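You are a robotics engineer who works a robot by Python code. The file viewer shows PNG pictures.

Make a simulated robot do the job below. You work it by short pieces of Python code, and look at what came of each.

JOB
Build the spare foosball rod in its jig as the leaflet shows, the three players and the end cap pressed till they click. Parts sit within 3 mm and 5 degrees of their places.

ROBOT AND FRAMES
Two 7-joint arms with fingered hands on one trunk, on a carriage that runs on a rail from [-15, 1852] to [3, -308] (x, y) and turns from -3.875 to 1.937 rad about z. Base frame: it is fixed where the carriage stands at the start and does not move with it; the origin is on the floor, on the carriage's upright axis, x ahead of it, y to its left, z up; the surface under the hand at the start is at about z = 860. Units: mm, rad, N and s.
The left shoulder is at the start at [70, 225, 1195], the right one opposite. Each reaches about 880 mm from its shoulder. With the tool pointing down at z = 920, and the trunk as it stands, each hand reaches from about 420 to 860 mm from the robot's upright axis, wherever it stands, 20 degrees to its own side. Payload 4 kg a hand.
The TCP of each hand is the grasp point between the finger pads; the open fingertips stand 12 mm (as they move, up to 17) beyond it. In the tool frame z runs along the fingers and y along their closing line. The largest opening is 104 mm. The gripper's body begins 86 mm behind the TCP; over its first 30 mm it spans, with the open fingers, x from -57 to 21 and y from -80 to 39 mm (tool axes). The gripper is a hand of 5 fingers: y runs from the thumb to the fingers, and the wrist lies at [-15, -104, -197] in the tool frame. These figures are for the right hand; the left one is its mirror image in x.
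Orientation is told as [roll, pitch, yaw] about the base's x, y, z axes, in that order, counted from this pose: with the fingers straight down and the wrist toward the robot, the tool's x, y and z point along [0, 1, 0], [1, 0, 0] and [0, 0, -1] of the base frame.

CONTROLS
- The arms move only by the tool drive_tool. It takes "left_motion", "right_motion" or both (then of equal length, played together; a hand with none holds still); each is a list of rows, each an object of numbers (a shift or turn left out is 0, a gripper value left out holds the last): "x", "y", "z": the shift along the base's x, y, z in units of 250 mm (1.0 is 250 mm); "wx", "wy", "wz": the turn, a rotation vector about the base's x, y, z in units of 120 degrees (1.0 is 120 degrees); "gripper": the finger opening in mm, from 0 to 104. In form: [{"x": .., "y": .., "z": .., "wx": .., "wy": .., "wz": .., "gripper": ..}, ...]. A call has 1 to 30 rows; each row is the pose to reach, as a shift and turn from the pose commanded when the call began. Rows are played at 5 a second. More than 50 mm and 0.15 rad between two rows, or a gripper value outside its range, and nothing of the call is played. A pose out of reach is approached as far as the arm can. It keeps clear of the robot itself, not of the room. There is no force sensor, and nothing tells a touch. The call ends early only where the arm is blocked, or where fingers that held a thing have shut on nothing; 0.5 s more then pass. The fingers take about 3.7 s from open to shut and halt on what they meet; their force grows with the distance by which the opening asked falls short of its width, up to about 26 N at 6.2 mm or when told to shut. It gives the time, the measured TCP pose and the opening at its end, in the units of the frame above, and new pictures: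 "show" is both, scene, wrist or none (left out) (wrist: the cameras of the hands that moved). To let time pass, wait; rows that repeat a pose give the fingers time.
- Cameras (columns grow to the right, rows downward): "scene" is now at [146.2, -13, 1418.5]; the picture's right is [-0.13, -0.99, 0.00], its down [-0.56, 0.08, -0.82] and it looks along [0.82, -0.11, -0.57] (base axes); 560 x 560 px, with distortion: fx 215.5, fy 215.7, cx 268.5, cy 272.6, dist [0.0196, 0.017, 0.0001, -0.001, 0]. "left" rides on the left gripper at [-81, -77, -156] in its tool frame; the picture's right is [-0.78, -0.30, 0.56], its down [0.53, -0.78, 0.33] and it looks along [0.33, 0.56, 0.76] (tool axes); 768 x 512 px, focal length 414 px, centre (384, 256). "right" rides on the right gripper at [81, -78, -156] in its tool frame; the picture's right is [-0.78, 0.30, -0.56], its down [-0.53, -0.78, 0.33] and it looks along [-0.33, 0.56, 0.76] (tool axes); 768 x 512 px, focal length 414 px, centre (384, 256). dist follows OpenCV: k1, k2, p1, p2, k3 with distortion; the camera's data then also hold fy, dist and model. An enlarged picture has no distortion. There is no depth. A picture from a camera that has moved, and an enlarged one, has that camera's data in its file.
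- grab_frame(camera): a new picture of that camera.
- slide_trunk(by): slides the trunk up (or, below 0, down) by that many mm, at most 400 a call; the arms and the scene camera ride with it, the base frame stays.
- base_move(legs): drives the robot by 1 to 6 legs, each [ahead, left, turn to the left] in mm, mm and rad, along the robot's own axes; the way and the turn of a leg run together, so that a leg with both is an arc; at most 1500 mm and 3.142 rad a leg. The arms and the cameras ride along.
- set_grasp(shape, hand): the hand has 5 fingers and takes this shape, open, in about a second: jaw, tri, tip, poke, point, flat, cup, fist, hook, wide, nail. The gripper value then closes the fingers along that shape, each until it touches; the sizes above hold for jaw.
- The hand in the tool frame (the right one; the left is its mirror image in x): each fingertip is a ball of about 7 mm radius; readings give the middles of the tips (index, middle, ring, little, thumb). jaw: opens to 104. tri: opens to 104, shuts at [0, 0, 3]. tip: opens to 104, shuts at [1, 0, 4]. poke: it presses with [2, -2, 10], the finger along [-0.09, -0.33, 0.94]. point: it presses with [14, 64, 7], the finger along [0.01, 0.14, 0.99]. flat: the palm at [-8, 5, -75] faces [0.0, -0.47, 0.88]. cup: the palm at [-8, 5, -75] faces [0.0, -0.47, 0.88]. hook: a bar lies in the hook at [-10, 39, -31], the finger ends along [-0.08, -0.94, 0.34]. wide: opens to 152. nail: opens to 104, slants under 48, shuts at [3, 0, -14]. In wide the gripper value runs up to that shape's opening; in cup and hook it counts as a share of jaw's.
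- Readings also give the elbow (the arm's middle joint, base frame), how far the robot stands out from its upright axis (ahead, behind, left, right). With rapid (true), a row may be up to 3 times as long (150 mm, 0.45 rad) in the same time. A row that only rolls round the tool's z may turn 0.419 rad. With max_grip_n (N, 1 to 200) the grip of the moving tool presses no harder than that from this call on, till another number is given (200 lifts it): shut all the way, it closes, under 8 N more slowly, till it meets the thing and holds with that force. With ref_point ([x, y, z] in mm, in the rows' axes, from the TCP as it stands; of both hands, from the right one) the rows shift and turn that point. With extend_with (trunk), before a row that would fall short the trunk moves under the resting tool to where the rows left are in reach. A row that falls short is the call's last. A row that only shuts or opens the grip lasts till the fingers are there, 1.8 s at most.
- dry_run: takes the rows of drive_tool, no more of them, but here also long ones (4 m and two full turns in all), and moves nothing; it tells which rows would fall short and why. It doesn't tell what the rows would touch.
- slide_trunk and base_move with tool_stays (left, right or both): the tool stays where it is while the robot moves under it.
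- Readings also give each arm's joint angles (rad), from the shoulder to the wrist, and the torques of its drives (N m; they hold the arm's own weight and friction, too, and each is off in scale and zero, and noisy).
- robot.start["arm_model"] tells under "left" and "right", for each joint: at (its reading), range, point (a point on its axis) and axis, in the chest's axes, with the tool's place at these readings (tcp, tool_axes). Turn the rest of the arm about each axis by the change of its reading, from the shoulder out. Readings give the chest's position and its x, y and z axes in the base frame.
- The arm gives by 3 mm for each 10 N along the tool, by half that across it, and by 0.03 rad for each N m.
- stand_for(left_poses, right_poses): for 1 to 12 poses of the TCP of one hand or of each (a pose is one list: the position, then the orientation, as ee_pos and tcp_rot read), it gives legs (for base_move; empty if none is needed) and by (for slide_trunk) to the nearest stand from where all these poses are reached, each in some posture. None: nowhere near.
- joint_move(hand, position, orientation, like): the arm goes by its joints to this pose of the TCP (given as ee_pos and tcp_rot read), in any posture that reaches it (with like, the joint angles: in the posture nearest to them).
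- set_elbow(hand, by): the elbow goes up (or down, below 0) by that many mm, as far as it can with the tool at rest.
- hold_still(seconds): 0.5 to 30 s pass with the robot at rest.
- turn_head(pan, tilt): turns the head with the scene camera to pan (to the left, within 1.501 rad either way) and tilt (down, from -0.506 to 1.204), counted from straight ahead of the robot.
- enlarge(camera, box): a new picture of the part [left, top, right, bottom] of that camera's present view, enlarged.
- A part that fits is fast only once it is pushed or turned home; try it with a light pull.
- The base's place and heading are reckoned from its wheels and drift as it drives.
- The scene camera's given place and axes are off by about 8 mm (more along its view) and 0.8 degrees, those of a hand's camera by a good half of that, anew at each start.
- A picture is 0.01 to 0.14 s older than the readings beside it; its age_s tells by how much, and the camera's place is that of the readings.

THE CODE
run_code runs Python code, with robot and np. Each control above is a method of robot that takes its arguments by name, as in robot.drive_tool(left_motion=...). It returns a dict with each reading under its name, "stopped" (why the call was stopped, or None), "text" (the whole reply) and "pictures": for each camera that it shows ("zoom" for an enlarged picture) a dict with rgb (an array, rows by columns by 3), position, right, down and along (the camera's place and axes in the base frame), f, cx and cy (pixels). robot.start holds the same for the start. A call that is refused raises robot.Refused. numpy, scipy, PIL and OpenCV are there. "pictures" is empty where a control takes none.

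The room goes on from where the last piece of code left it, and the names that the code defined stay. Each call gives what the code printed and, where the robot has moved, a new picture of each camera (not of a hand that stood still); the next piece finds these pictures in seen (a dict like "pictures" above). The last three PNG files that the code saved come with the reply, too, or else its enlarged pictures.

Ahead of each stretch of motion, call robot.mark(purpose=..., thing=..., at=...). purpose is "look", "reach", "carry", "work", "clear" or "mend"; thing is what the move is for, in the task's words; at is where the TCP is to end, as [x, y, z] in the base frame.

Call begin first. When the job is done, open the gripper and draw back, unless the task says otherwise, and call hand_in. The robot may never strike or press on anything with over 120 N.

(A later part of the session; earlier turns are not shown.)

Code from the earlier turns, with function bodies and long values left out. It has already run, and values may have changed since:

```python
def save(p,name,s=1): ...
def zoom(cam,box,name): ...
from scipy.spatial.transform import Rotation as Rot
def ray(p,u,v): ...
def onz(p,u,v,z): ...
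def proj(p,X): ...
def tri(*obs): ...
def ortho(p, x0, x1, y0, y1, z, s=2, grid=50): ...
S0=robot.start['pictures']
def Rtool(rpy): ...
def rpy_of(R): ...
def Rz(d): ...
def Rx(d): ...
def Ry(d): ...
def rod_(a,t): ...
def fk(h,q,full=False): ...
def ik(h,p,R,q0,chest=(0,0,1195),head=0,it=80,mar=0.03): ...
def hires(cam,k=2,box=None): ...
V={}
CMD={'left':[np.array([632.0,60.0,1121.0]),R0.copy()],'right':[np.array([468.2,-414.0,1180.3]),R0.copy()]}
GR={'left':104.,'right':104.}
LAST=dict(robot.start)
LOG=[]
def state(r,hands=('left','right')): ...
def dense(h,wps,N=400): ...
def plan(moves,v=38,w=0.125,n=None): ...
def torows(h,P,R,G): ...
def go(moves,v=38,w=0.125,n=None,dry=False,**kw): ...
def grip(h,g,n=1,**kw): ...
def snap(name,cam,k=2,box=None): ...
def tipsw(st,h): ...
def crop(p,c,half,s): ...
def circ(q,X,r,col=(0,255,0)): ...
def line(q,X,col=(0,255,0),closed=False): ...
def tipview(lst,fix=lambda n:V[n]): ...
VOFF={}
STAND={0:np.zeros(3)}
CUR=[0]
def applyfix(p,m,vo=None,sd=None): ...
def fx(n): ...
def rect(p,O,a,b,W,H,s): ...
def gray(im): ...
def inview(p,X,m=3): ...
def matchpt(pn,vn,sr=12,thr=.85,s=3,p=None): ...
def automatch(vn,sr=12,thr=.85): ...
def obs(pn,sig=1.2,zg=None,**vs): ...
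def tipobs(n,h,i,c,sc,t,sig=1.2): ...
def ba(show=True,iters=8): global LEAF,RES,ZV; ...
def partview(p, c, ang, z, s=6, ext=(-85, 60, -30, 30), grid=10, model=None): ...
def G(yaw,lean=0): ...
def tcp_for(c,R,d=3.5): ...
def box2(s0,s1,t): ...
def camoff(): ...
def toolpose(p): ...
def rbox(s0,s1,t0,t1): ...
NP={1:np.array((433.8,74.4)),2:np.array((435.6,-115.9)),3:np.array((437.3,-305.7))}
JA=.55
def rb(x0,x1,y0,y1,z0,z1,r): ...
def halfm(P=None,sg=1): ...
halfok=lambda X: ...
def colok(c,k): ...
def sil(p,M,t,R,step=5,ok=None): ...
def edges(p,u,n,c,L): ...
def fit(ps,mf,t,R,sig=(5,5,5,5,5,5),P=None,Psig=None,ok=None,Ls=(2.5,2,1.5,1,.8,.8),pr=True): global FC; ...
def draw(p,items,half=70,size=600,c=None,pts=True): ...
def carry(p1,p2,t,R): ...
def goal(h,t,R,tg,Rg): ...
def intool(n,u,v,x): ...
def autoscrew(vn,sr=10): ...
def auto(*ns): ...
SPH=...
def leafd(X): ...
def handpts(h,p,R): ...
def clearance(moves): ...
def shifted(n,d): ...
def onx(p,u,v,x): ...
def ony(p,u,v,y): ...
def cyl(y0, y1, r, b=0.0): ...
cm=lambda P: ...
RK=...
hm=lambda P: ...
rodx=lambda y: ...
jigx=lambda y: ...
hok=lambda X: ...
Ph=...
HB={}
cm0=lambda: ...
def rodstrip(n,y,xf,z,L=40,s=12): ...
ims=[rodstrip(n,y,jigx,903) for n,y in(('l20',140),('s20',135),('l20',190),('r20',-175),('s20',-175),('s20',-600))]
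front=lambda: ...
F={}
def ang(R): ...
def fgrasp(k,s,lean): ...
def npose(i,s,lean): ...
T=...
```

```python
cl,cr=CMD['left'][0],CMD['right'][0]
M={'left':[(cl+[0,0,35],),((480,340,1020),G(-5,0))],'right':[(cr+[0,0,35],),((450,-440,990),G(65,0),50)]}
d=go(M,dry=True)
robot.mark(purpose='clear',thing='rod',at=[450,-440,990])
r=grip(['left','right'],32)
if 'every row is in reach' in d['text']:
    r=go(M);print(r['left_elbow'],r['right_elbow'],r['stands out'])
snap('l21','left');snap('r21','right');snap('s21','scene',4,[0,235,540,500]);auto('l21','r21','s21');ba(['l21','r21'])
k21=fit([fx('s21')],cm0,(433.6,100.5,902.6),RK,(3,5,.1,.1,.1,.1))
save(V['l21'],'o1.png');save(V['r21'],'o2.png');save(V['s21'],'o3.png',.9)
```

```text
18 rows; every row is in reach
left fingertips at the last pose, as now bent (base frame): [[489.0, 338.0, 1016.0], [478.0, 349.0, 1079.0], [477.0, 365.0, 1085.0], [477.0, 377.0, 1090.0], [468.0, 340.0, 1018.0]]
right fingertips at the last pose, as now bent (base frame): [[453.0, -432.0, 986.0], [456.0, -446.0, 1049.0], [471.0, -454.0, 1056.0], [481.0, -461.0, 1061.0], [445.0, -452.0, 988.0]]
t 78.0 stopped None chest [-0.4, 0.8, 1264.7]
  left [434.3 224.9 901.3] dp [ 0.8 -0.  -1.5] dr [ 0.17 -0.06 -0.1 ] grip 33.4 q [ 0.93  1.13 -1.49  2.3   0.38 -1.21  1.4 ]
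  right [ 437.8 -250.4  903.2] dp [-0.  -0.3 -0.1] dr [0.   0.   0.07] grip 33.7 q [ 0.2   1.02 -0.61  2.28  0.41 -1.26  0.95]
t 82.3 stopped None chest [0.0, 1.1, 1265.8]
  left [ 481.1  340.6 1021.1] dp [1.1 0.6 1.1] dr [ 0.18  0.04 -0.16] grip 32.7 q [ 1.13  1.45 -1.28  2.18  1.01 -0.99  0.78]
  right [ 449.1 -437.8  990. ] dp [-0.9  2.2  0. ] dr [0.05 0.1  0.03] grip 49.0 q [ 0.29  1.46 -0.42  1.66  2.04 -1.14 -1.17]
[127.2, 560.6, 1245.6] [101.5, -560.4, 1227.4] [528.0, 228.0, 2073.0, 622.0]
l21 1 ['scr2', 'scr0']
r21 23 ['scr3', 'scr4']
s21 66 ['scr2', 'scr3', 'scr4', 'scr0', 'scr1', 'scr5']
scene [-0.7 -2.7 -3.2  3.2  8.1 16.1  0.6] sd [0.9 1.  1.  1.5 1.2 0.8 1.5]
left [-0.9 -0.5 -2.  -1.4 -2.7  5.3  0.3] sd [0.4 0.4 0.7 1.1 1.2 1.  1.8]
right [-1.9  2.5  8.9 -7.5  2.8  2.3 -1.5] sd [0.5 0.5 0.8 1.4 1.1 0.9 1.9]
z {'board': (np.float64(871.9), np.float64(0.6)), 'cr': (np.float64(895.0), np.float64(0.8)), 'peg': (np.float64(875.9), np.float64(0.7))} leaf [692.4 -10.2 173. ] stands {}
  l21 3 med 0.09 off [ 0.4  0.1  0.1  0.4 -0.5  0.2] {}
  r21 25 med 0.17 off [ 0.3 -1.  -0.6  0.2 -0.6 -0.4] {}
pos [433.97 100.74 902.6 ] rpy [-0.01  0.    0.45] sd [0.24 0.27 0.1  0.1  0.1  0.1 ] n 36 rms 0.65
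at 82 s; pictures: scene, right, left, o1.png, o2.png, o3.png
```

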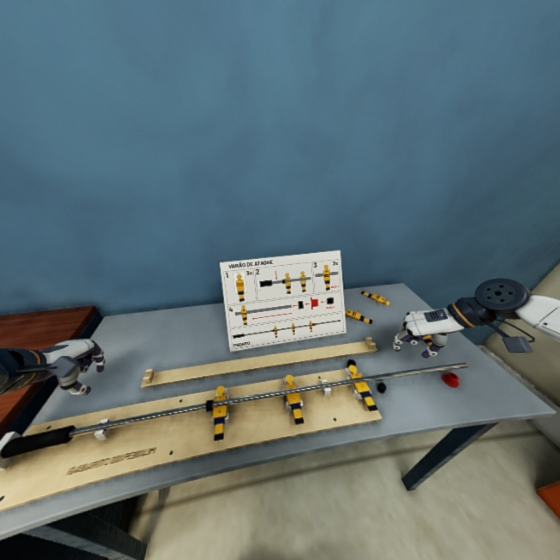

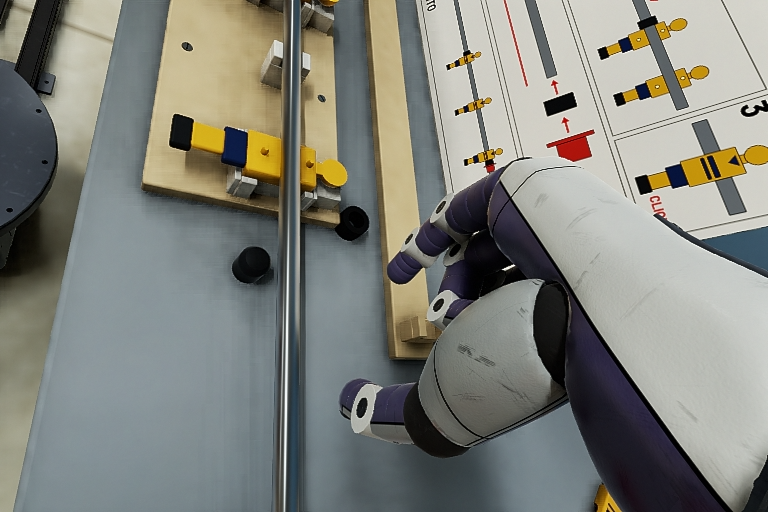

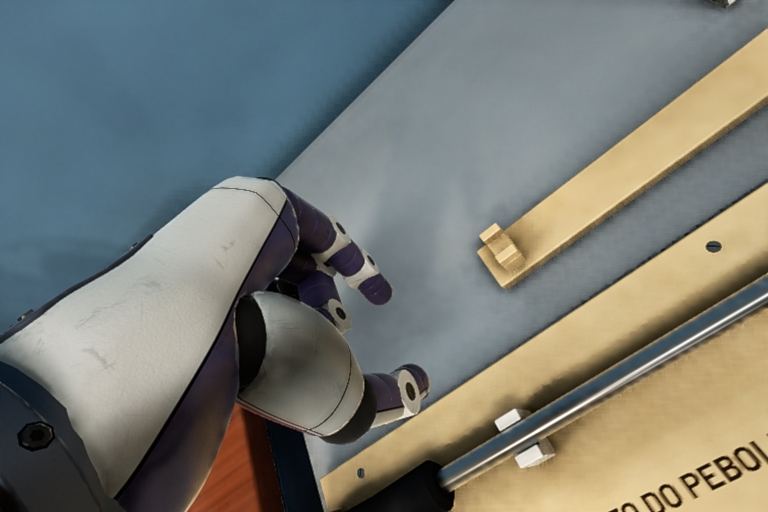

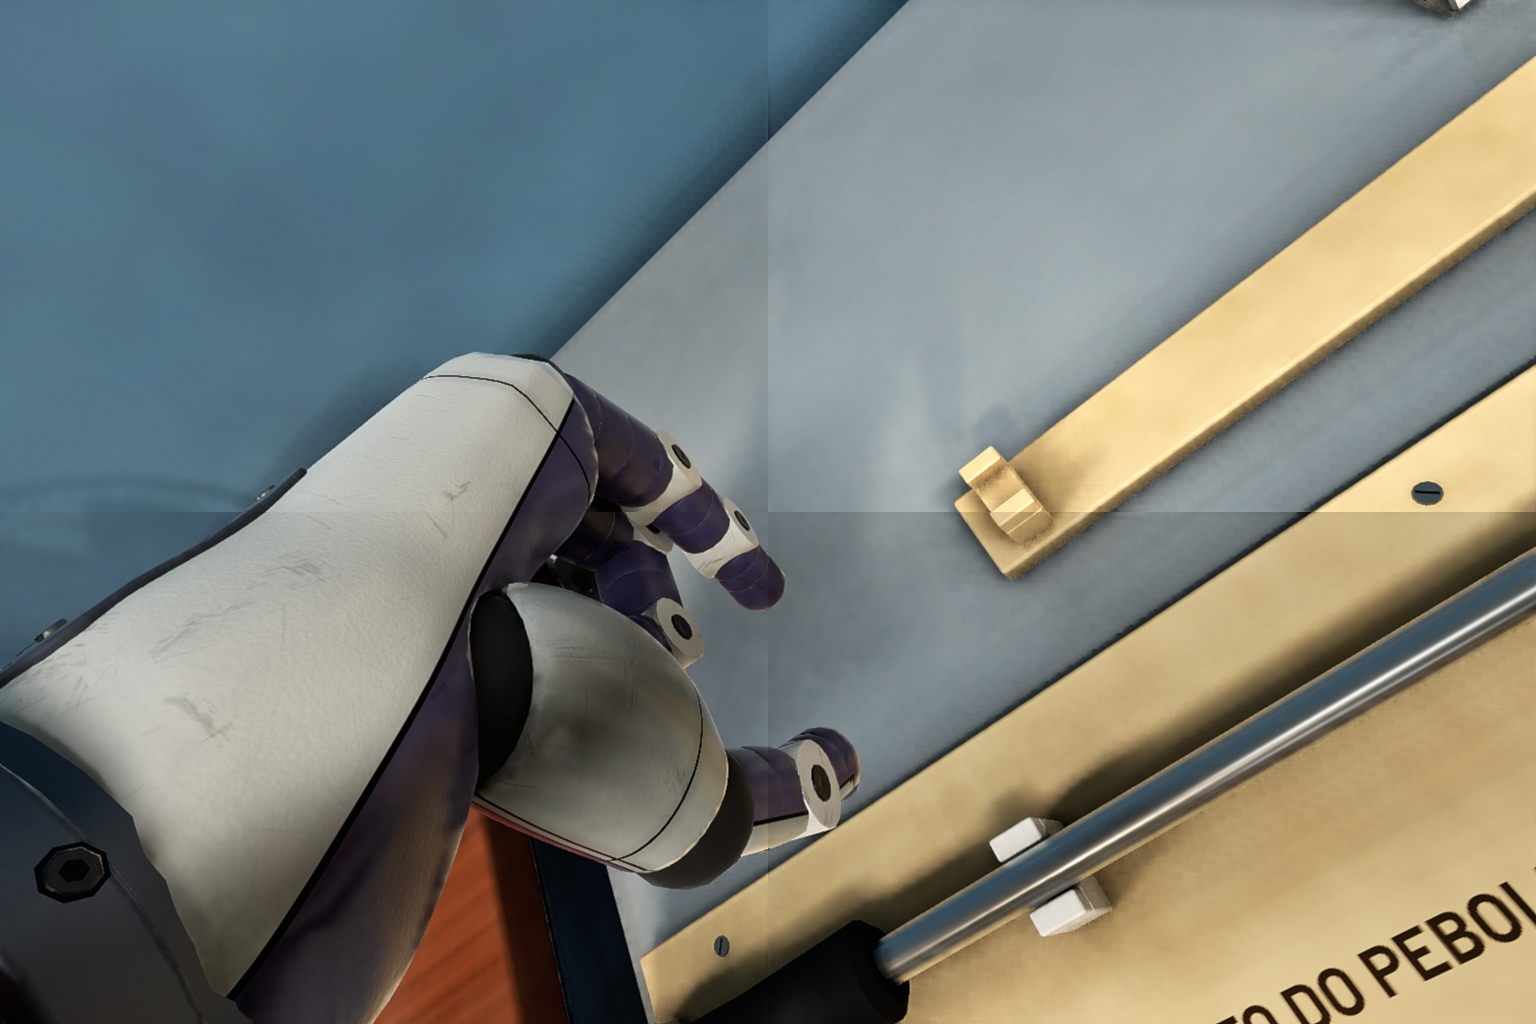

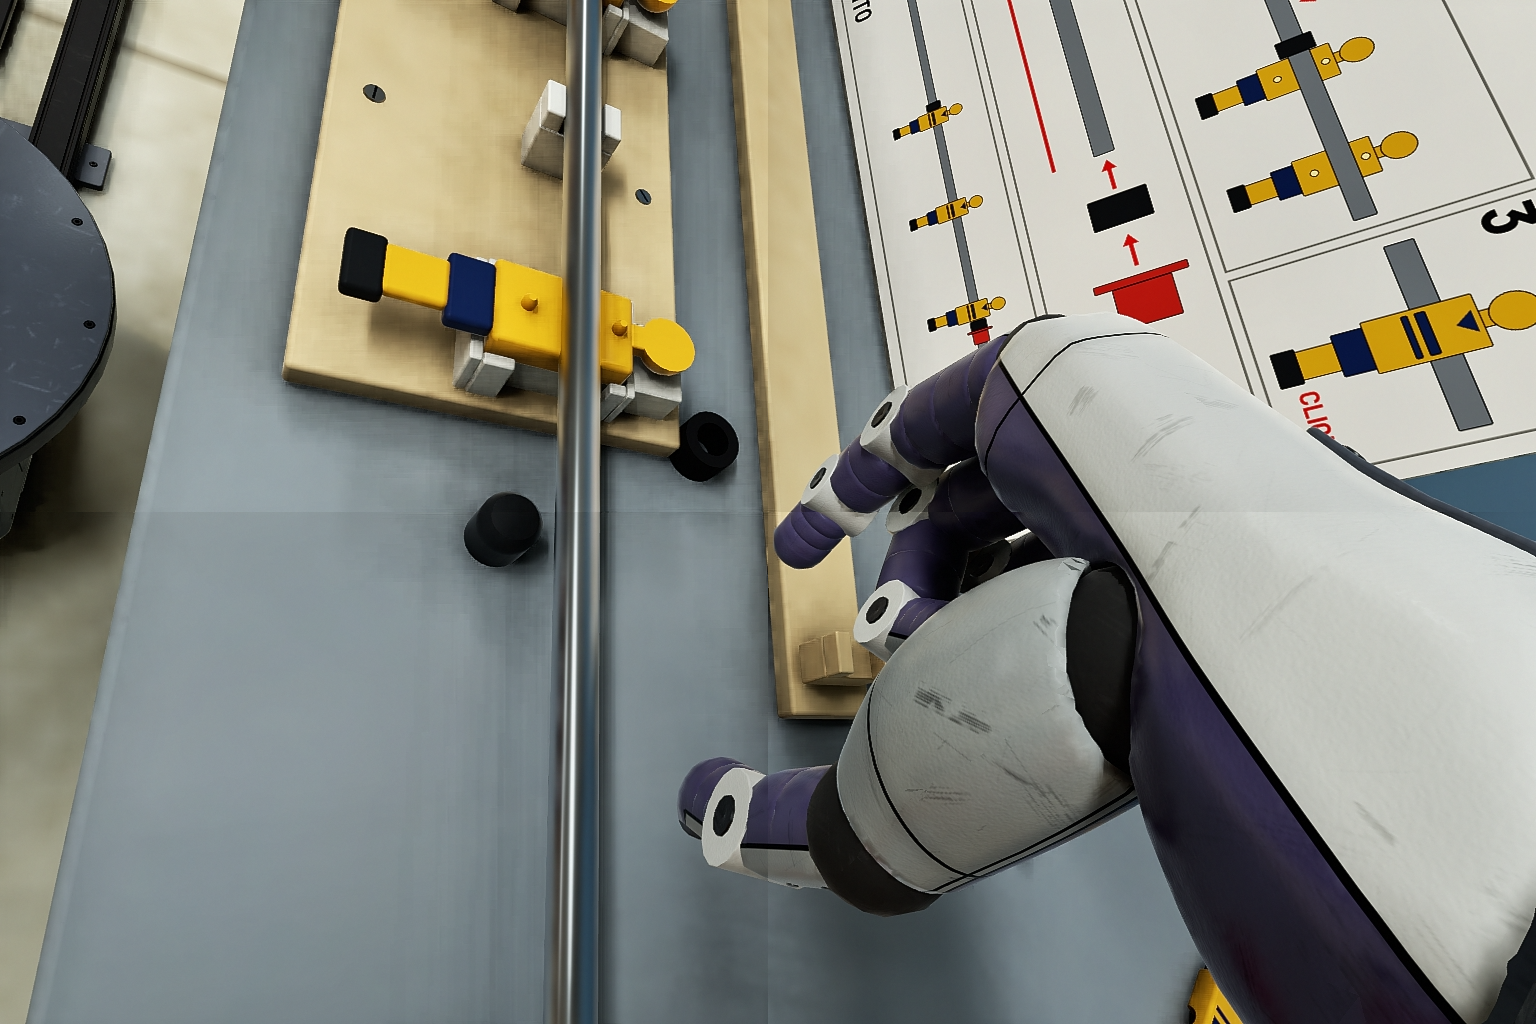

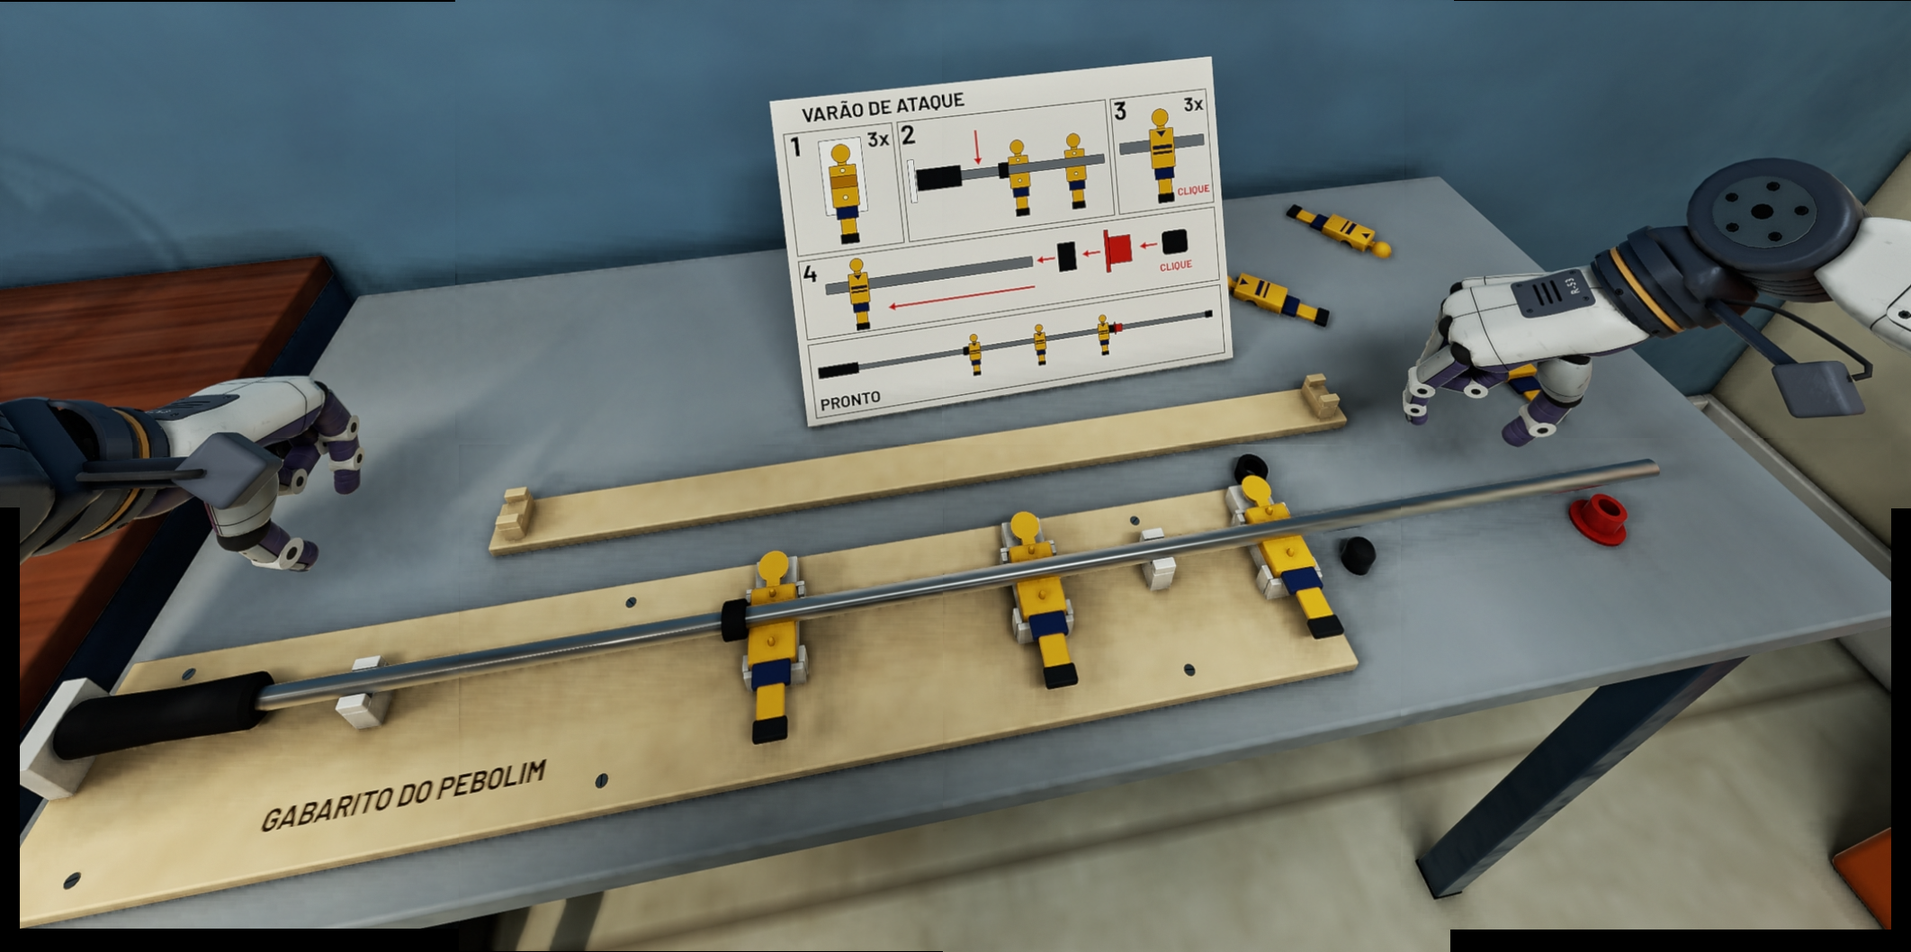

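```python
fit([fx('s21'),fx('l21')],lambda:hm(Ph),(430.3,460,902.6),Rz(.5),(1,5,1,.1,.1,.1),ok=lambda X:X[:,1]<-40)
snap('s21h','scene',6,[0,400,93,493]);V['s21h']['grp']='s21';save(np.clip(255*(V['s21h']['rgb']/255.)**.7,0,255).astype(np.uint8),'o1.png',1.4)
robot.mark(purpose='reach',thing='first front half of a player',at=[570,-628,871])
r=robot.base_move(legs=[[0,-287,0],[0,0,0.315]]);print(r['text'])
```

```text
pos [431.75 459.87 902.58] rpy [-0.    0.    0.51] sd [0.26 0.39 0.66 0.1  0.1  0.1 ] n 63 rms 0.79
t: 85.7
left_ee_pos: [350.7, 188.8, 1018.8]
left_tcp_rot: [0.001, -0.001, 0.23]
left_grip_width: 32.7
left_shape: tip
left_fingertips: [[0.7, 23.1, 4.3], [9.6, -4.6, -47.6], [25.0, -7.7, -56.3], [37.5, -8.5, -61.7], [0.4, -24.3, 2.7]]
left_joint angles: [1.136, 1.454, -1.276, 2.182, 1.009, -0.99, 0.785]
left_joint torques: [9.77, 5.53, 7.32, 2.38, -0.18, 0.25, -0.03]
left_elbow: [-56.5, 281.1, 1246.0]
right_ee_pos: [567.4, -561.8, 989.8]
right_tcp_rot: [0.0, 0.002, 1.453]
right_grip_width: 48.6
right_shape: tip
right_fingertips: [[0.3, 31.1, 4.0], [-8.3, -3.9, -47.4], [-24.4, -7.1, -55.6], [-37.3, -8.1, -62.2], [-0.2, -31.7, 2.7]]
right_joint angles: [0.291, 1.454, -0.419, 1.656, 2.037, -1.145, -1.164]
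right_joint torques: [7.77, 20.7, 6.72, 0.29, 0.72, 0.55, -0.05]
right_elbow: [275.4, -788.6, 1226.3]
trunk travel left (down, up): [-761.0, 179.0]
robot x, y, heading: [-1.7, -287.6, 0.321]
stands out: [844.0, 228.0, 2283.0, 622.0]
chest position: [3.2, -286.0, 1265.7]
chest axes: [[0.9492, 0.3147, -0.0001], [-0.3147, 0.9492, -0.0004], [-0.0001, 0.0004, 1.0]]
head pan, tilt: [-0.134, 0.602]
at 86 s; pictures: scene, right, left, o1.png
```

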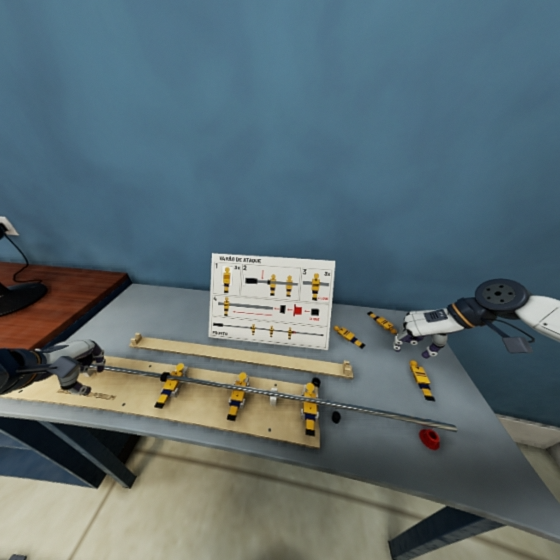

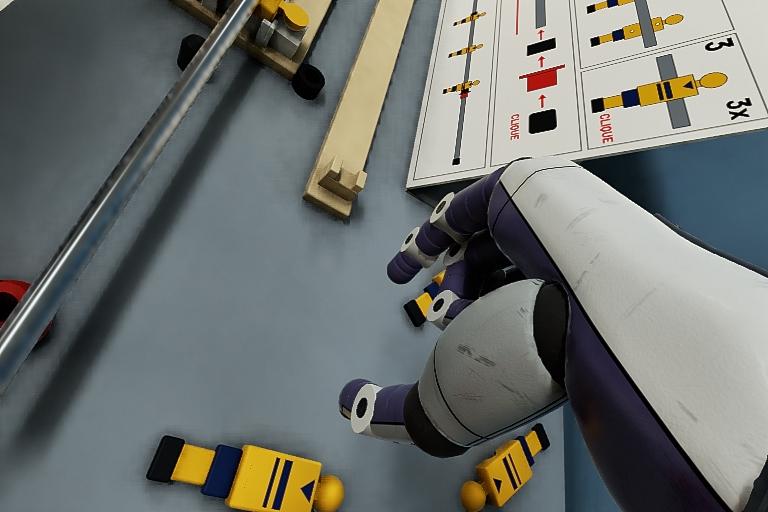

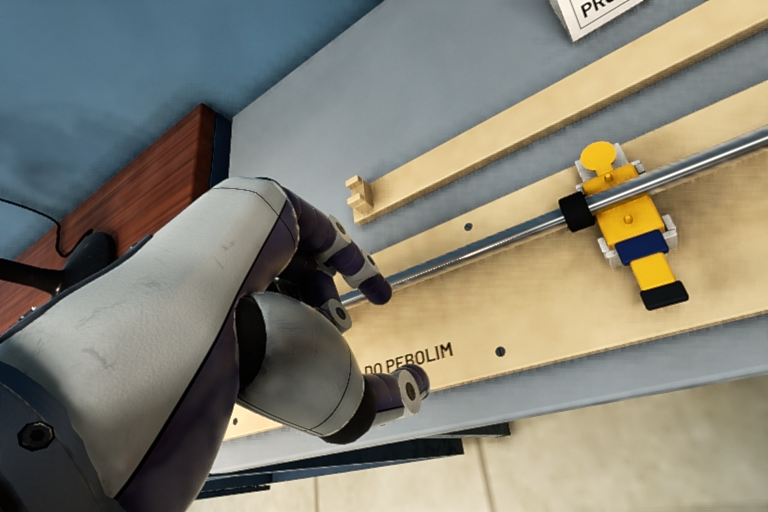

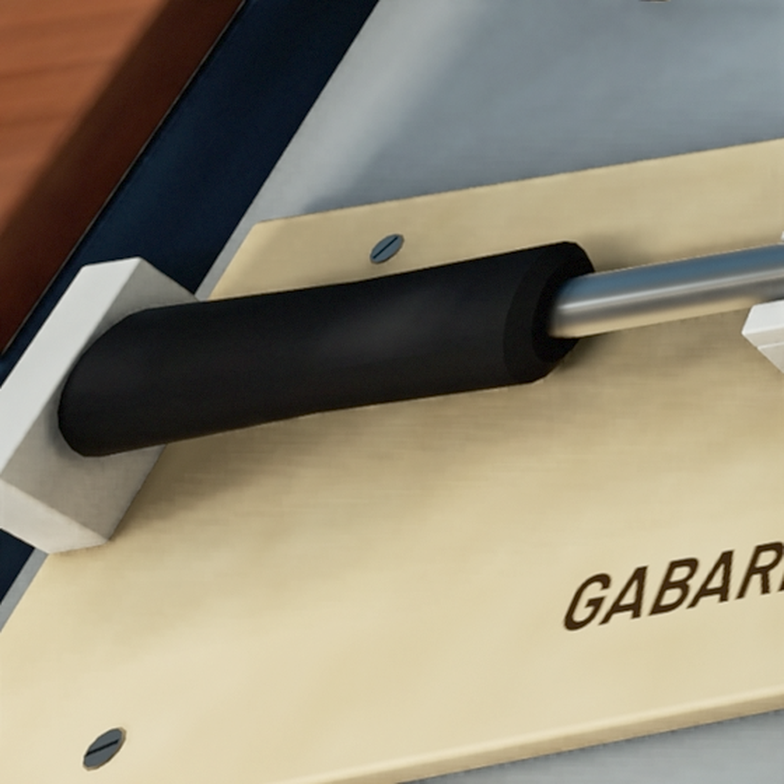

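```python
LAST.update({k:v for k,v in r.items() if k!='pictures'})
def snap(name,cam,k=2,box=None,grp=None):
    p=hires(cam,k,box);p['st']=dict(LAST);p['cmd']={h:[CMD[h][0].copy(),CMD[h][1].copy()] for h in CMD};p['stand']=CUR[0];V[name]=p
    if grp:p['grp']=grp
    return p
def SR(): s=STAND[CUR[0]];return rod_((0,0,1),s[2]/1000),np.r_[s[:2],0]
def toB(X): R_,t_=SR();return (R_.T@(np.array(X,float)-t_)).round(1).tolist()
def mark(purpose,thing,at): robot.mark(purpose=purpose,thing=thing,at=toB(at))
def torows(h,P,R,G):
    rows=[];S_=SR()[0].T
    for p,r,g in zip(P,R,G):
        d=S_@(p-CMD[h][0])/250;wv=S_@Rot.from_matrix(r@CMD[h][1].T).as_rotvec()/np.radians(120)
        row=dict(x=float(d[0]),y=float(d[1]),z=float(d[2]),wx=float(wv[0]),wy=float(wv[1]),wz=float(wv[2]))
        if np.ptp(np.r_[G,GR[h]])>1e-6: row['gripper']=float(np.clip(g,0,104))
        rows.append(row)
    return rows
def state(r,hands=('left','right')):
    LAST.update({k:v for k,v in r.items() if k!='pictures'});LOG.append({k:v for k,v in r.items() if k not in('pictures','text')});S_,t_=SR()
    print('t',r.get('t'),'stopped',r['stopped'],'chest',r.get('chest position'))
    for h in hands:
        p=S_@np.array(r[h+'_ee_pos'])+t_;R=S_@Rtool(r[h+'_tcp_rot'])
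        print(' ',h,p.round(1),'dp',(p-CMD[h][0]).round(1),'dr',np.degrees(Rot.from_matrix(R@CMD[h][1].T).as_rotvec()).round(2),'grip',r[h+'_grip_width'],'q',np.array(r[h+'_joint angles']).round(2),'tq',np.array(r[h+'_joint torques']).round(1))
def wtool(n):
    p=V[n];return toolpose(applyfix(p,np.zeros(7),VOFF.get(p.get('grp',n)),STAND[p.get('stand',0)]))
def terr(n):
    t,R=wtool(n);c=V[n]['cmd'][V[n]['cam']];print(n,'tool-cmd',(t-c[0]).round(2),np.degrees(Rot.from_matrix(R@c[1].T).as_rotvec()).round(2))
STAND[1]=np.zeros(3);CUR[0]=1
snap('l22','left');snap('r22','right');snap('s22','scene',4,[60,235,480,500])
print(automatch('s22',14,.9),autoscrew('s22',14));ba(False);auto('s22','l22','r22');ba(['s22','l22','r22'])
for h in CMD: CMD[h]=list(carry(fx('s21'),fx('s22'),*CMD[h]))
for n in('l22','r22'): V[n]['cmd']={h:[CMD[h][0].copy(),CMD[h][1].copy()] for h in CMD}
for n in('l19','l20','l21','l22','r16','r17','r18','r19','r20','r21','r22'): terr(n)
state(r)
for k,vs in((1,('s22','r7','r0')),(2,('s22','r22','r7')),(3,('s22','r22','s19'))):
    F[k]=fit([fx(n) for n in vs],front,*F[k],(3,3,1,.1,.1,3),ok=halfok)
for i,vs in((1,('s22','l22','s21')),(2,('s22','r20','s21')),(3,('s22','r21','s21'))):
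    HB[i]=fit([fx(n) for n in vs],halfm,*HB[i],(2,2,2,.3,.3,3),ok=halfok)
save(V['s22'],'o1.png')
```

```text
62 ['scr2', 'scr3', 'scr4', 'scr1']
s22 62 ['scr2', 'scr3', 'scr4', 'scr1']
l22 1 ['scr2', 'scr1']
r22 29 []
scene [-1.  -2.8 -3.3  3.   8.4 16.1  0.8] sd [0.8 0.9 0.9 1.3 1.1 0.7 1.4]
left [-1.  -0.5 -2.  -1.4 -2.3  5.4  0.3] sd [0.4 0.4 0.6 1.  1.2 0.9 1.8]
right [-1.8  2.4  8.8 -8.3  2.3  2.5 -1. ] sd [0.4 0.5 0.7 1.3 1.  0.9 1.8]
z {'board': (np.float64(872.1), np.float64(0.6)), 'cr': (np.float64(895.1), np.float64(0.8)), 'peg': (np.float64(876.0), np.float64(0.7))} leaf [692.3 -10.3 173.1] stands {1: array([-0.1, -0.3, -0.1])}
  l22 3 med 0.09 off [-0.2 -0.3  0.1 -0.3  0.1  0.1] {}
  r22 29 med 0.07 off [ 0.1 -0.1 -1.1 -1.9  0.9 -0.6] {}
  s22 66 med 0.07 off [ 0.1  0.4 -0.2  0.1 -0.1  0.4] {}
l19 tool-cmd [-0.14 -0.46  0.34] [ 0.08 -0.06 -0.03]
l20 tool-cmd [ 0.74 -0.38  0.49] [ 0.02 -0.07 -0.17]
l21 tool-cmd [ 0.71  0.27 -0.8 ] [ 0.05 -0.11 -0.26]
l22 tool-cmd [ 0.47 -0.41 -0.41] [-0.    0.05 -0.24]
r16 tool-cmd [-0.53 -0.33 -1.06] [0.02 0.06 0.08]
r17 tool-cmd [ 0.43 -0.16 -1.85] [ 0.02 -0.09  0.03]
r18 tool-cmd [ 0.49 -0.12 -0.89] [-0.01 -0.06  0.04]
r19 tool-cmd [ 0.4  -0.32 -1.46] [ 0.08 -0.02  0.09]
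r20 tool-cmd [-0.65 -0.57 -0.25] [ 0.12 -0.07  0.11]
r21 tool-cmd [-1.93  0.9  -0.52] [0.06 0.07 0.06]
r22 tool-cmd [-2.57 -0.01 -1.21] [-0.12  0.02  0.05]
t 85.7 stopped None chest [3.2, -286.0, 1265.7]
  left [ 350.6  188.4 1018.8] dp [-0.1  0.2 -1. ] dr [ 0.08 -0.02 -0.19] grip 32.7 q [ 1.14  1.45 -1.28  2.18  1.01 -0.99  0.78] tq [ 9.8  5.5  7.3  2.4 -0.2  0.2 -0. ]
  right [ 567.3 -562.2  989.8] dp [-0.7 -0.7 -0.2] dr [-0.11  0.03 -0.12] grip 48.6 q [ 0.29  1.45 -0.42  1.66  2.04 -1.14 -1.16] tq [ 7.8 20.7  6.7  0.3  0.7  0.6 -0. ]
pos [ 708.19 -430.36  858.67] rpy [ 0.03  0.02 50.59] sd [0.4  0.17 0.58 0.1  0.1  0.17] n 339 rms 0.63
pos [ 778.43 -585.4   859.26] rpy [  -0.04   -0.04 -140.85] sd [0.25 0.09 0.24 0.1  0.09 0.15] n 394 rms 0.66
pos [ 589.74 -628.81  859.73] rpy [0.03 0.04 0.59] sd [0.09 0.07 0.16 0.1  0.09 0.1 ] n 420 rms 0.68
pos [433.48  75.17 902.98] rpy [0.08 0.1  0.47] sd [0.1  0.06 0.2  0.28 0.15 0.08] n 453 rms 0.6
pos [ 435.07 -115.62  902.71] rpy [-0.05  0.08  0.16] sd [0.15 0.08 0.25 0.28 0.17 0.1 ] n 344 rms 0.55
pos [ 436.32 -305.49  902.97] rpy [-0.05  0.07  0.28] sd [0.08 0.08 0.12 0.28 0.13 0.1 ] n 457 rms 0.58
at 86 s; pictures: o1.png
```

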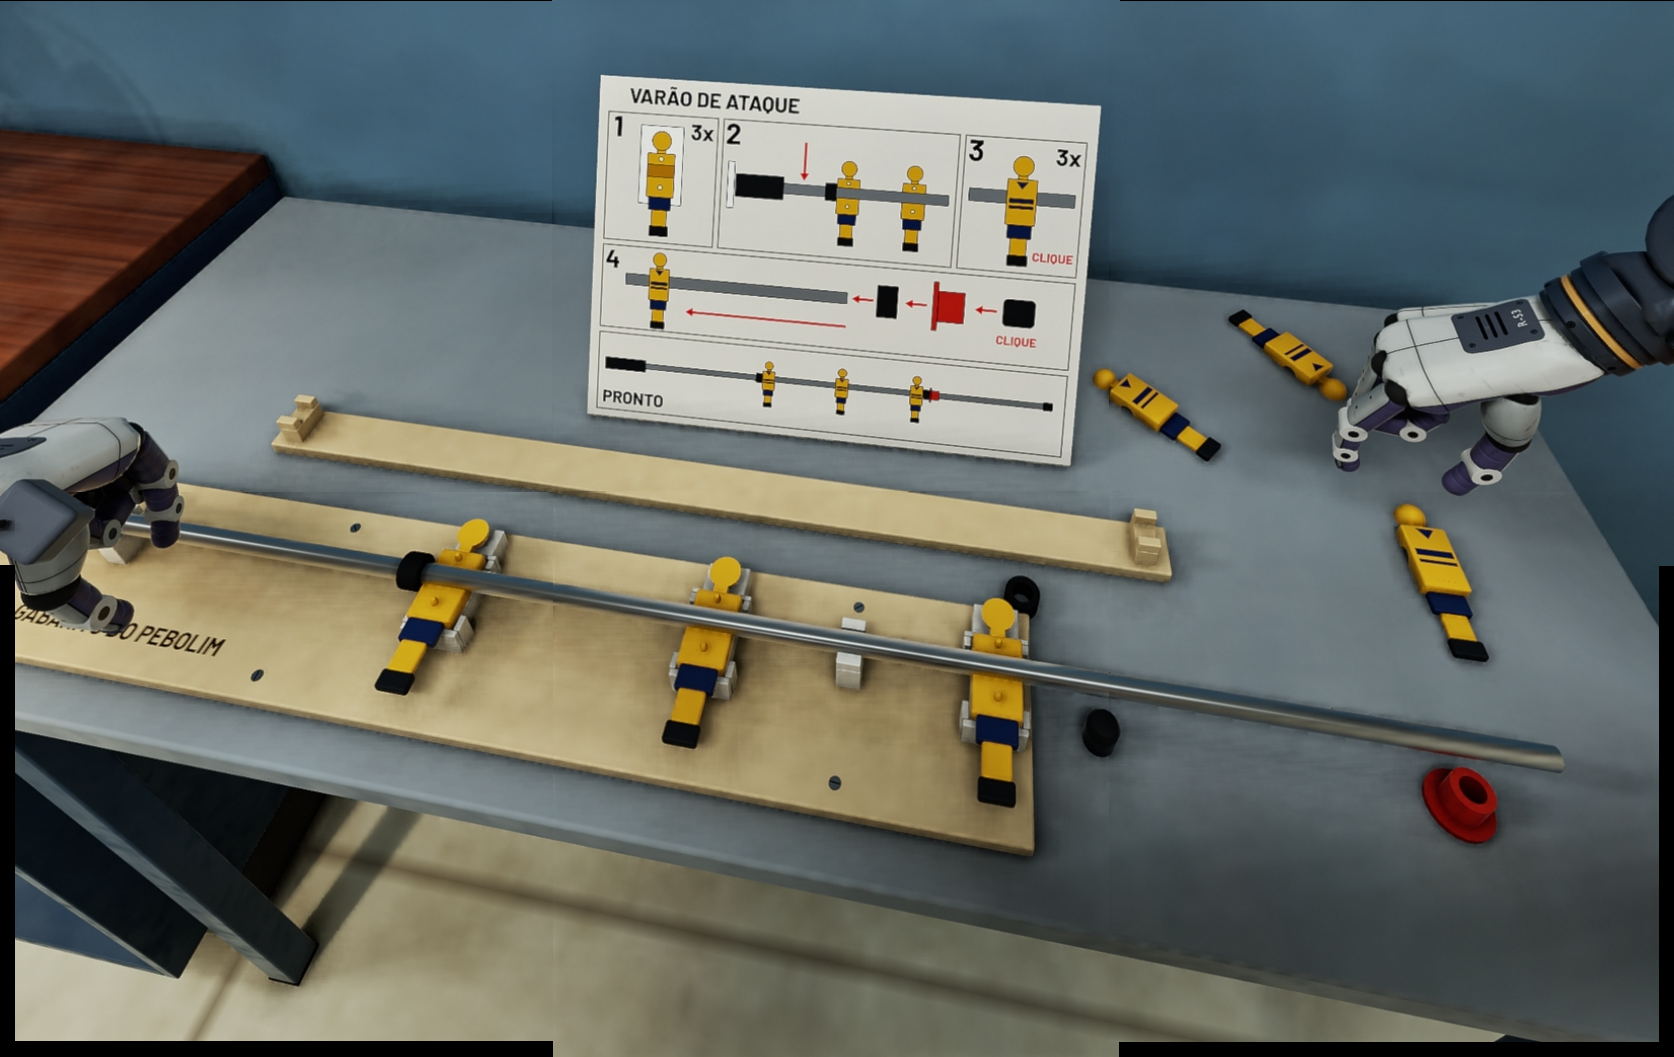

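```python
CMD['right'][0]=CMD['right'][0]+[-1,-.2,-.8]
def fgrasp(k,s,lean):
    R=G(ang(F[k][1])+90,lean);c=F[k][0]+s*F[k][1][:,0]+.6*R[:,1];c[2]=868.0;return tcp_for(c,R),R
tF,RF=fgrasp(3,-20.5,0);n1,Rn1=npose(1,-20.5,0)
d=go({'right':[(tF+[0,0,22],RF,50),(tF,),(tF+[0,0,70],),(n1+[0,0,50],Rn1),(n1,)]},dry=True)
mark('reach','first front half of a player',tF)
r=go({'right':[(tF+[0,8,60],RF),(tF+[0,0,22],RF,50)]})
snap('r23','right');auto('r23');terr('r23')
t_,R_=fit([fx('r23')],front,*F[3],(3,3,.3,.1,.1,3),ok=halfok)
save(draw(fx('r23'),[(front(),t_,R_)],70,700,c=t_-20*R_[:,0]),'o1.png')
```

```text
35 rows; every row is in reach
right fingertips at the last pose, as now bent (base frame): [[412.0, 107.0, 910.0], [421.0, 71.0, 961.0], [438.0, 68.0, 970.0], [450.0, 68.0, 976.0], [413.0, 43.0, 911.0]]
t 87.2 stopped None chest [2.4, -285.8, 1266.1]
  right [ 569.3 -629.5  893. ] dp [ 0.1 -1.1 -0.5] dr [ 0.06 -0.06 -0.13] grip 48.6 q [ 0.22  1.31 -0.45  1.34  2.04 -1.25 -1.58] tq [ 7.7 21.9  5.9  1.1  0.8  0.2 -0. ]
r23 8 []
r23 tool-cmd [-1.38 -0.45 -1.7 ] [ 0.14 -0.   -0.16]
pos [ 588.81 -628.47  859.58] rpy [0.02 0.05 0.65] sd [0.11 0.18 0.27 0.1  0.1  0.18] n 151 rms 0.69
at 87 s; pictures: scene, right, o1.png
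```

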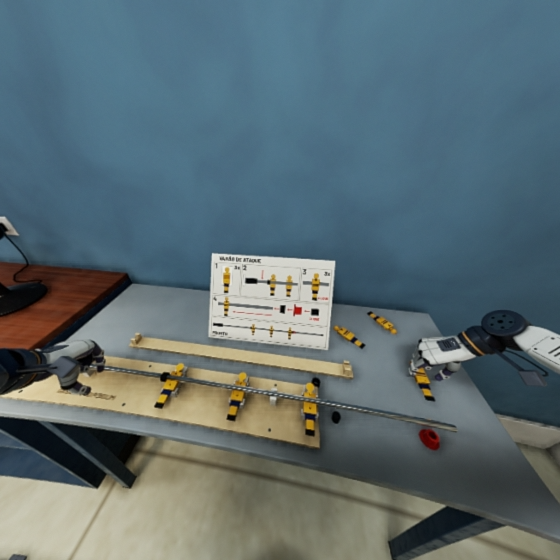

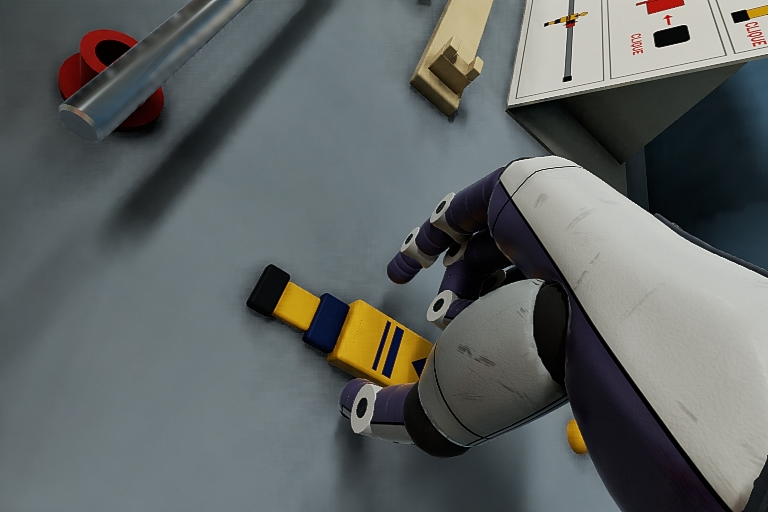

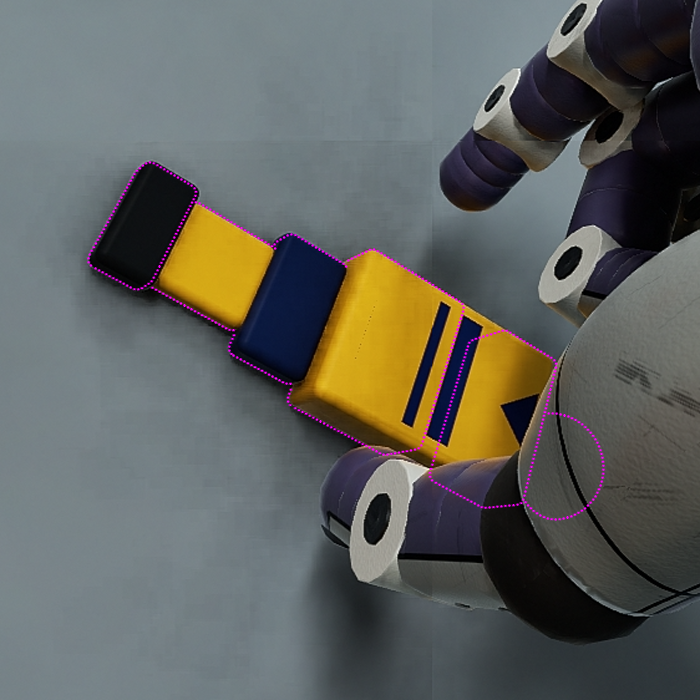

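```python
snap('r23z','right',4,[30,15,222,143],grp='r23')
tF=tF+[.3,.6,.5]
r=go({'right':[(tF,RF,44)]},v=12)
r=grip('right',0,max_grip_n=18);print(r['right_fingertips'])
snap('r24','right');auto('r24');terr('r24')
t24,R24=fit([fx('r24')],front,t_,R_,(3,3,1,2,2,3),ok=halfok);dd=wtool('r24')[0]-CMD['right'][0]
if 24<r['right_grip_width']<33:
    tg,Rg=goal('right',t24-dd*.5,R24,HB[1][0]+[0,0,13],Rz(ang(HB[1][1])));print(tg)
    W=[(tF+[0,5,60],),((500,-400,975),),((420,-20,965),Rg),(tg,Rg)]
    clearance({'right':W})
    mark('carry','first front half of a player',tg-[0,0,13])
    r=go({'right':W})
    snap('r25','right');snap('l25','left');snap('s25','scene',6,[120,340,300,433]);auto('r25','l25','s25');ba(['r25','l25','s25']);terr('r25')
    t_,R_=carry(fx('r24'),fx('r25'),t24,R24);t25,R25=fit([fx(n) for n in('r25','l25','s25')],front,t_,R_,(2,2,2,3,3,3),ok=halfok)
    save(np.hstack([draw(fx(n),[(front(),t25,R25),(halfm(),*HB[1])],70,640,c=t25-[20,0,5]) for n in('r25','l25','s25')]),'o1.png')
```

```text
t 88.5 stopped None chest [2.1, -285.6, 1266.1]
  right [ 568.4 -626.8  872.5] dp [-1.1  1.   0.5] dr [ 0.   -0.06 -0.13] grip 43.0 q [ 0.22  1.27 -0.46  1.31  2.02 -1.24 -1.6 ] tq [ 7.4 21.6  5.6  0.9  0.8  0.  -0.1]
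t 90.1 stopped None chest [2.2, -285.6, 1266.1]
  right [ 568.5 -626.8  872.4] dp [-1.   1.   0.4] dr [ 0.06 -0.06 -0.24] grip 27.5 q [ 0.22  1.27 -0.46  1.3   2.02 -1.24 -1.6 ] tq [ 7.5 21.2  5.1  0.8  0.6 -0.1 -0. ]
[[1.5, 19.4, 4.0], [-8.4, -4.1, -52.2], [-25.2, -7.3, -60.0], [-36.1, -6.4, -65.9], [-1.0, -22.6, 2.9]]
r24 5 []
r24 tool-cmd [-1.96  0.45 -0.09] [ 0.15  0.   -0.11]
pos [ 588.44 -626.8   859.77] rpy [-0.05  2.75  3.99] sd [0.26 0.41 0.64 1.22 0.76 0.4 ] n 132 rms 0.65
[413.023  75.586 927.2  ]
right leaflet clearance 137.6 at step/sphere (np.int64(14), np.int64(12)) lowest non-tip 891.7 (np.int64(0), np.int64(14))
t 95.6 stopped None chest [2.3, -285.8, 1266.1]
  right [412.7  75.9 929. ] dp [-0.3  0.4  1.8] dr [-0.09  0.11  0.19] grip 25.9 q [ 0.97 -0.08 -1.23  1.33  0.82 -1.1   0.03] tq [14.8 -9.   5.2  4.1 -0.2  1.3 -0.1]
r25 5 ['scr1']
l25 1 ['scr2', 'scr1']
s25 0 ['scr3', 'scr4', 'scr1']
scene [-1.4 -3.1 -3.4  2.6  8.9 16.1  0.9] sd [0.7 0.9 0.9 1.3 1.  0.7 1.4]
left [-1.1 -0.4 -2.  -1.3 -2.   5.6  0.1] sd [0.4 0.4 0.6 1.  1.1 0.9 1.7]
right [-1.9  2.5  8.7 -8.4  2.   2.4 -0.9] sd [0.4 0.5 0.7 1.2 0.9 0.8 1.8]
z {'board': (np.float64(872.0), np.float64(0.6)), 'cr': (np.float64(895.0), np.float64(0.8)), 'peg': (np.float64(875.9), np.float64(0.7))} leaf [692.3 -10.3 173.3] stands {1: array([-0.1, -0.9,  0.2])}
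  l25 3 med 0.11 off [-0.2  0.1  0.1  0.1  0.1  0.1] {}
  r25 6 med 0.13 off [ 0.4 -1.3 -0.6 -0.9 -0.2  0.4] {}
  s25 3 med 0.24 off [ 0.1  0.4 -0.2  0.7 -0.1  0.3] {}
r25 tool-cmd [-1.01  0.84  1.01] [-0.1   0.13  0.15]
pos [432.65  74.75 916.61] rpy [ 4.36  2.18 -2.28] sd [0.19 0.28 0.39 1.86 0.52 0.27] n 152 rms 0.84
at 96 s; pictures: scene, right, o1.png
```

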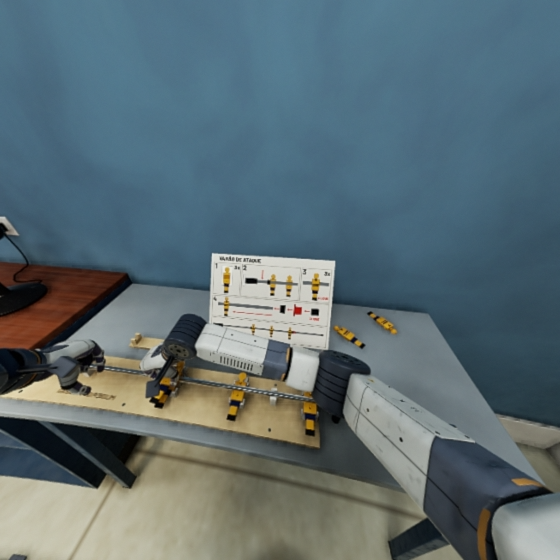

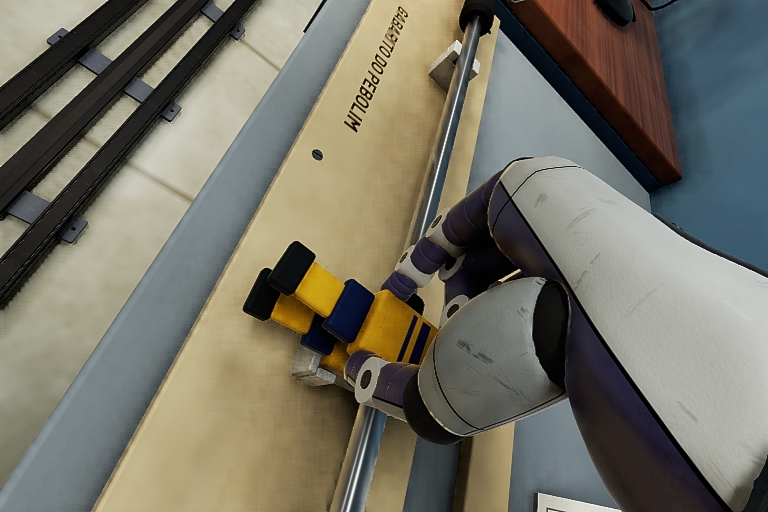

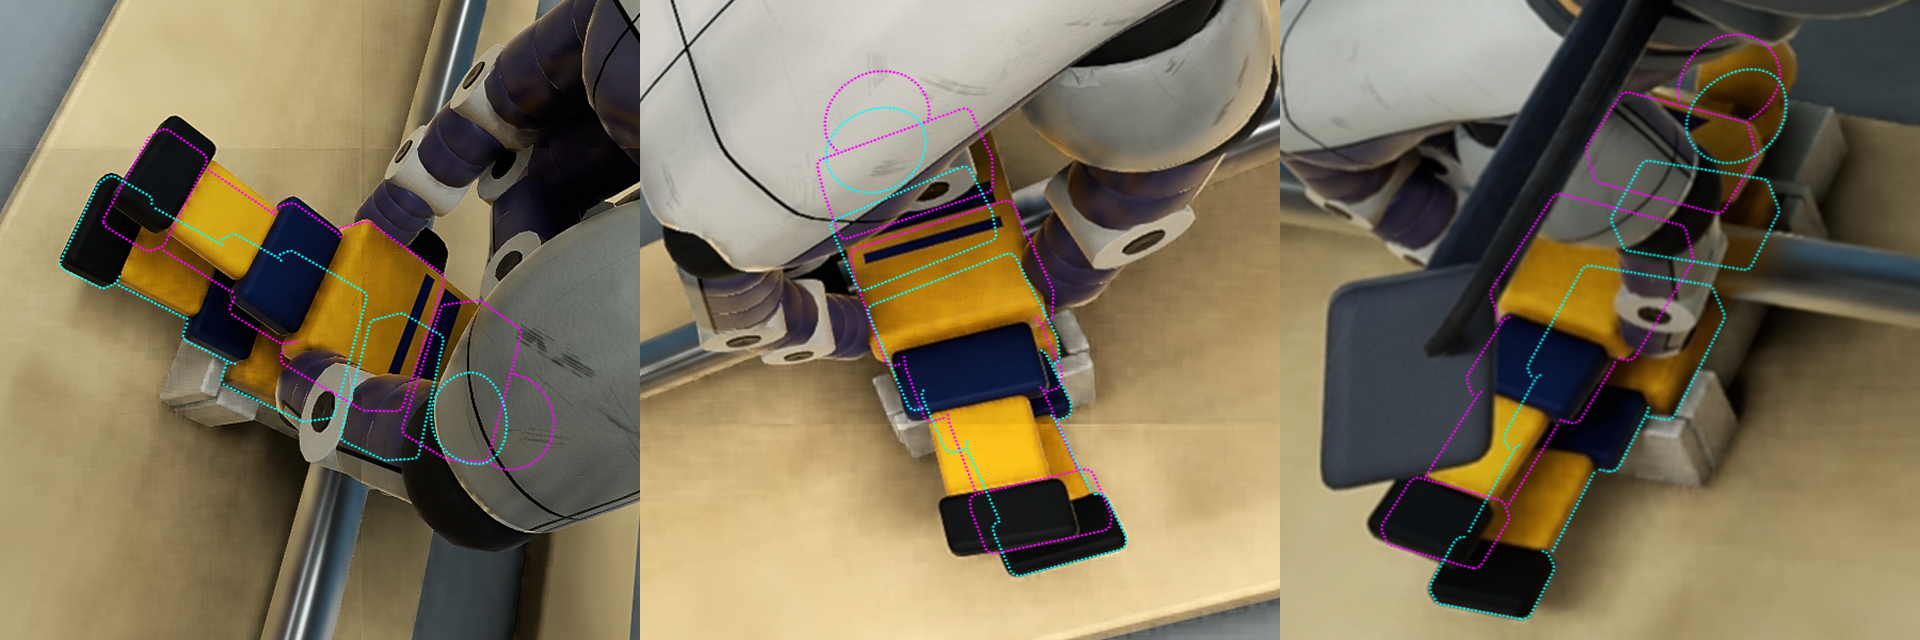

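```python
print(LAST['right_fingertips'])
E=lambda *a:Rot.from_euler('xyz',a,degrees=True).as_matrix()
t25,R25=fit([fx(n) for n in('r25','l25','s25')],front,(432.5,72.5,916.5),E(2,2,-8),(3,3,3,6,6,6),ok=halfok,Ls=(3,3,2.5,2,1.5,1,1,.8))
save(np.hstack([draw(fx(n),[(front(),t25,R25)],70,640,c=t25-[20,0,5]) for n in('r25','l25','s25')]),'o1.png')
p=robot.grab_frame(camera='right');print(p['text'][:200])
snap('r25b','right',grp='r25')
save(np.hstack([crop(V[n],(700,660),240,1.3)['rgb'] for n in('r24','r25','r25b')]),'o2.png')
```

```text
[[-0.7, 20.2, 5.1], [-9.2, -2.2, -58.9], [-24.9, -3.6, -66.1], [-36.4, -4.8, -71.5], [2.4, -21.2, 2.8]]
pos [433.74  73.42 916.54] rpy [-0.4  -0.51 -7.75] sd [0.12 0.2  0.3  0.99 0.38 0.17] n 323 rms 0.75
taken
at 96 s; pictures: o1.png, o2.png
```

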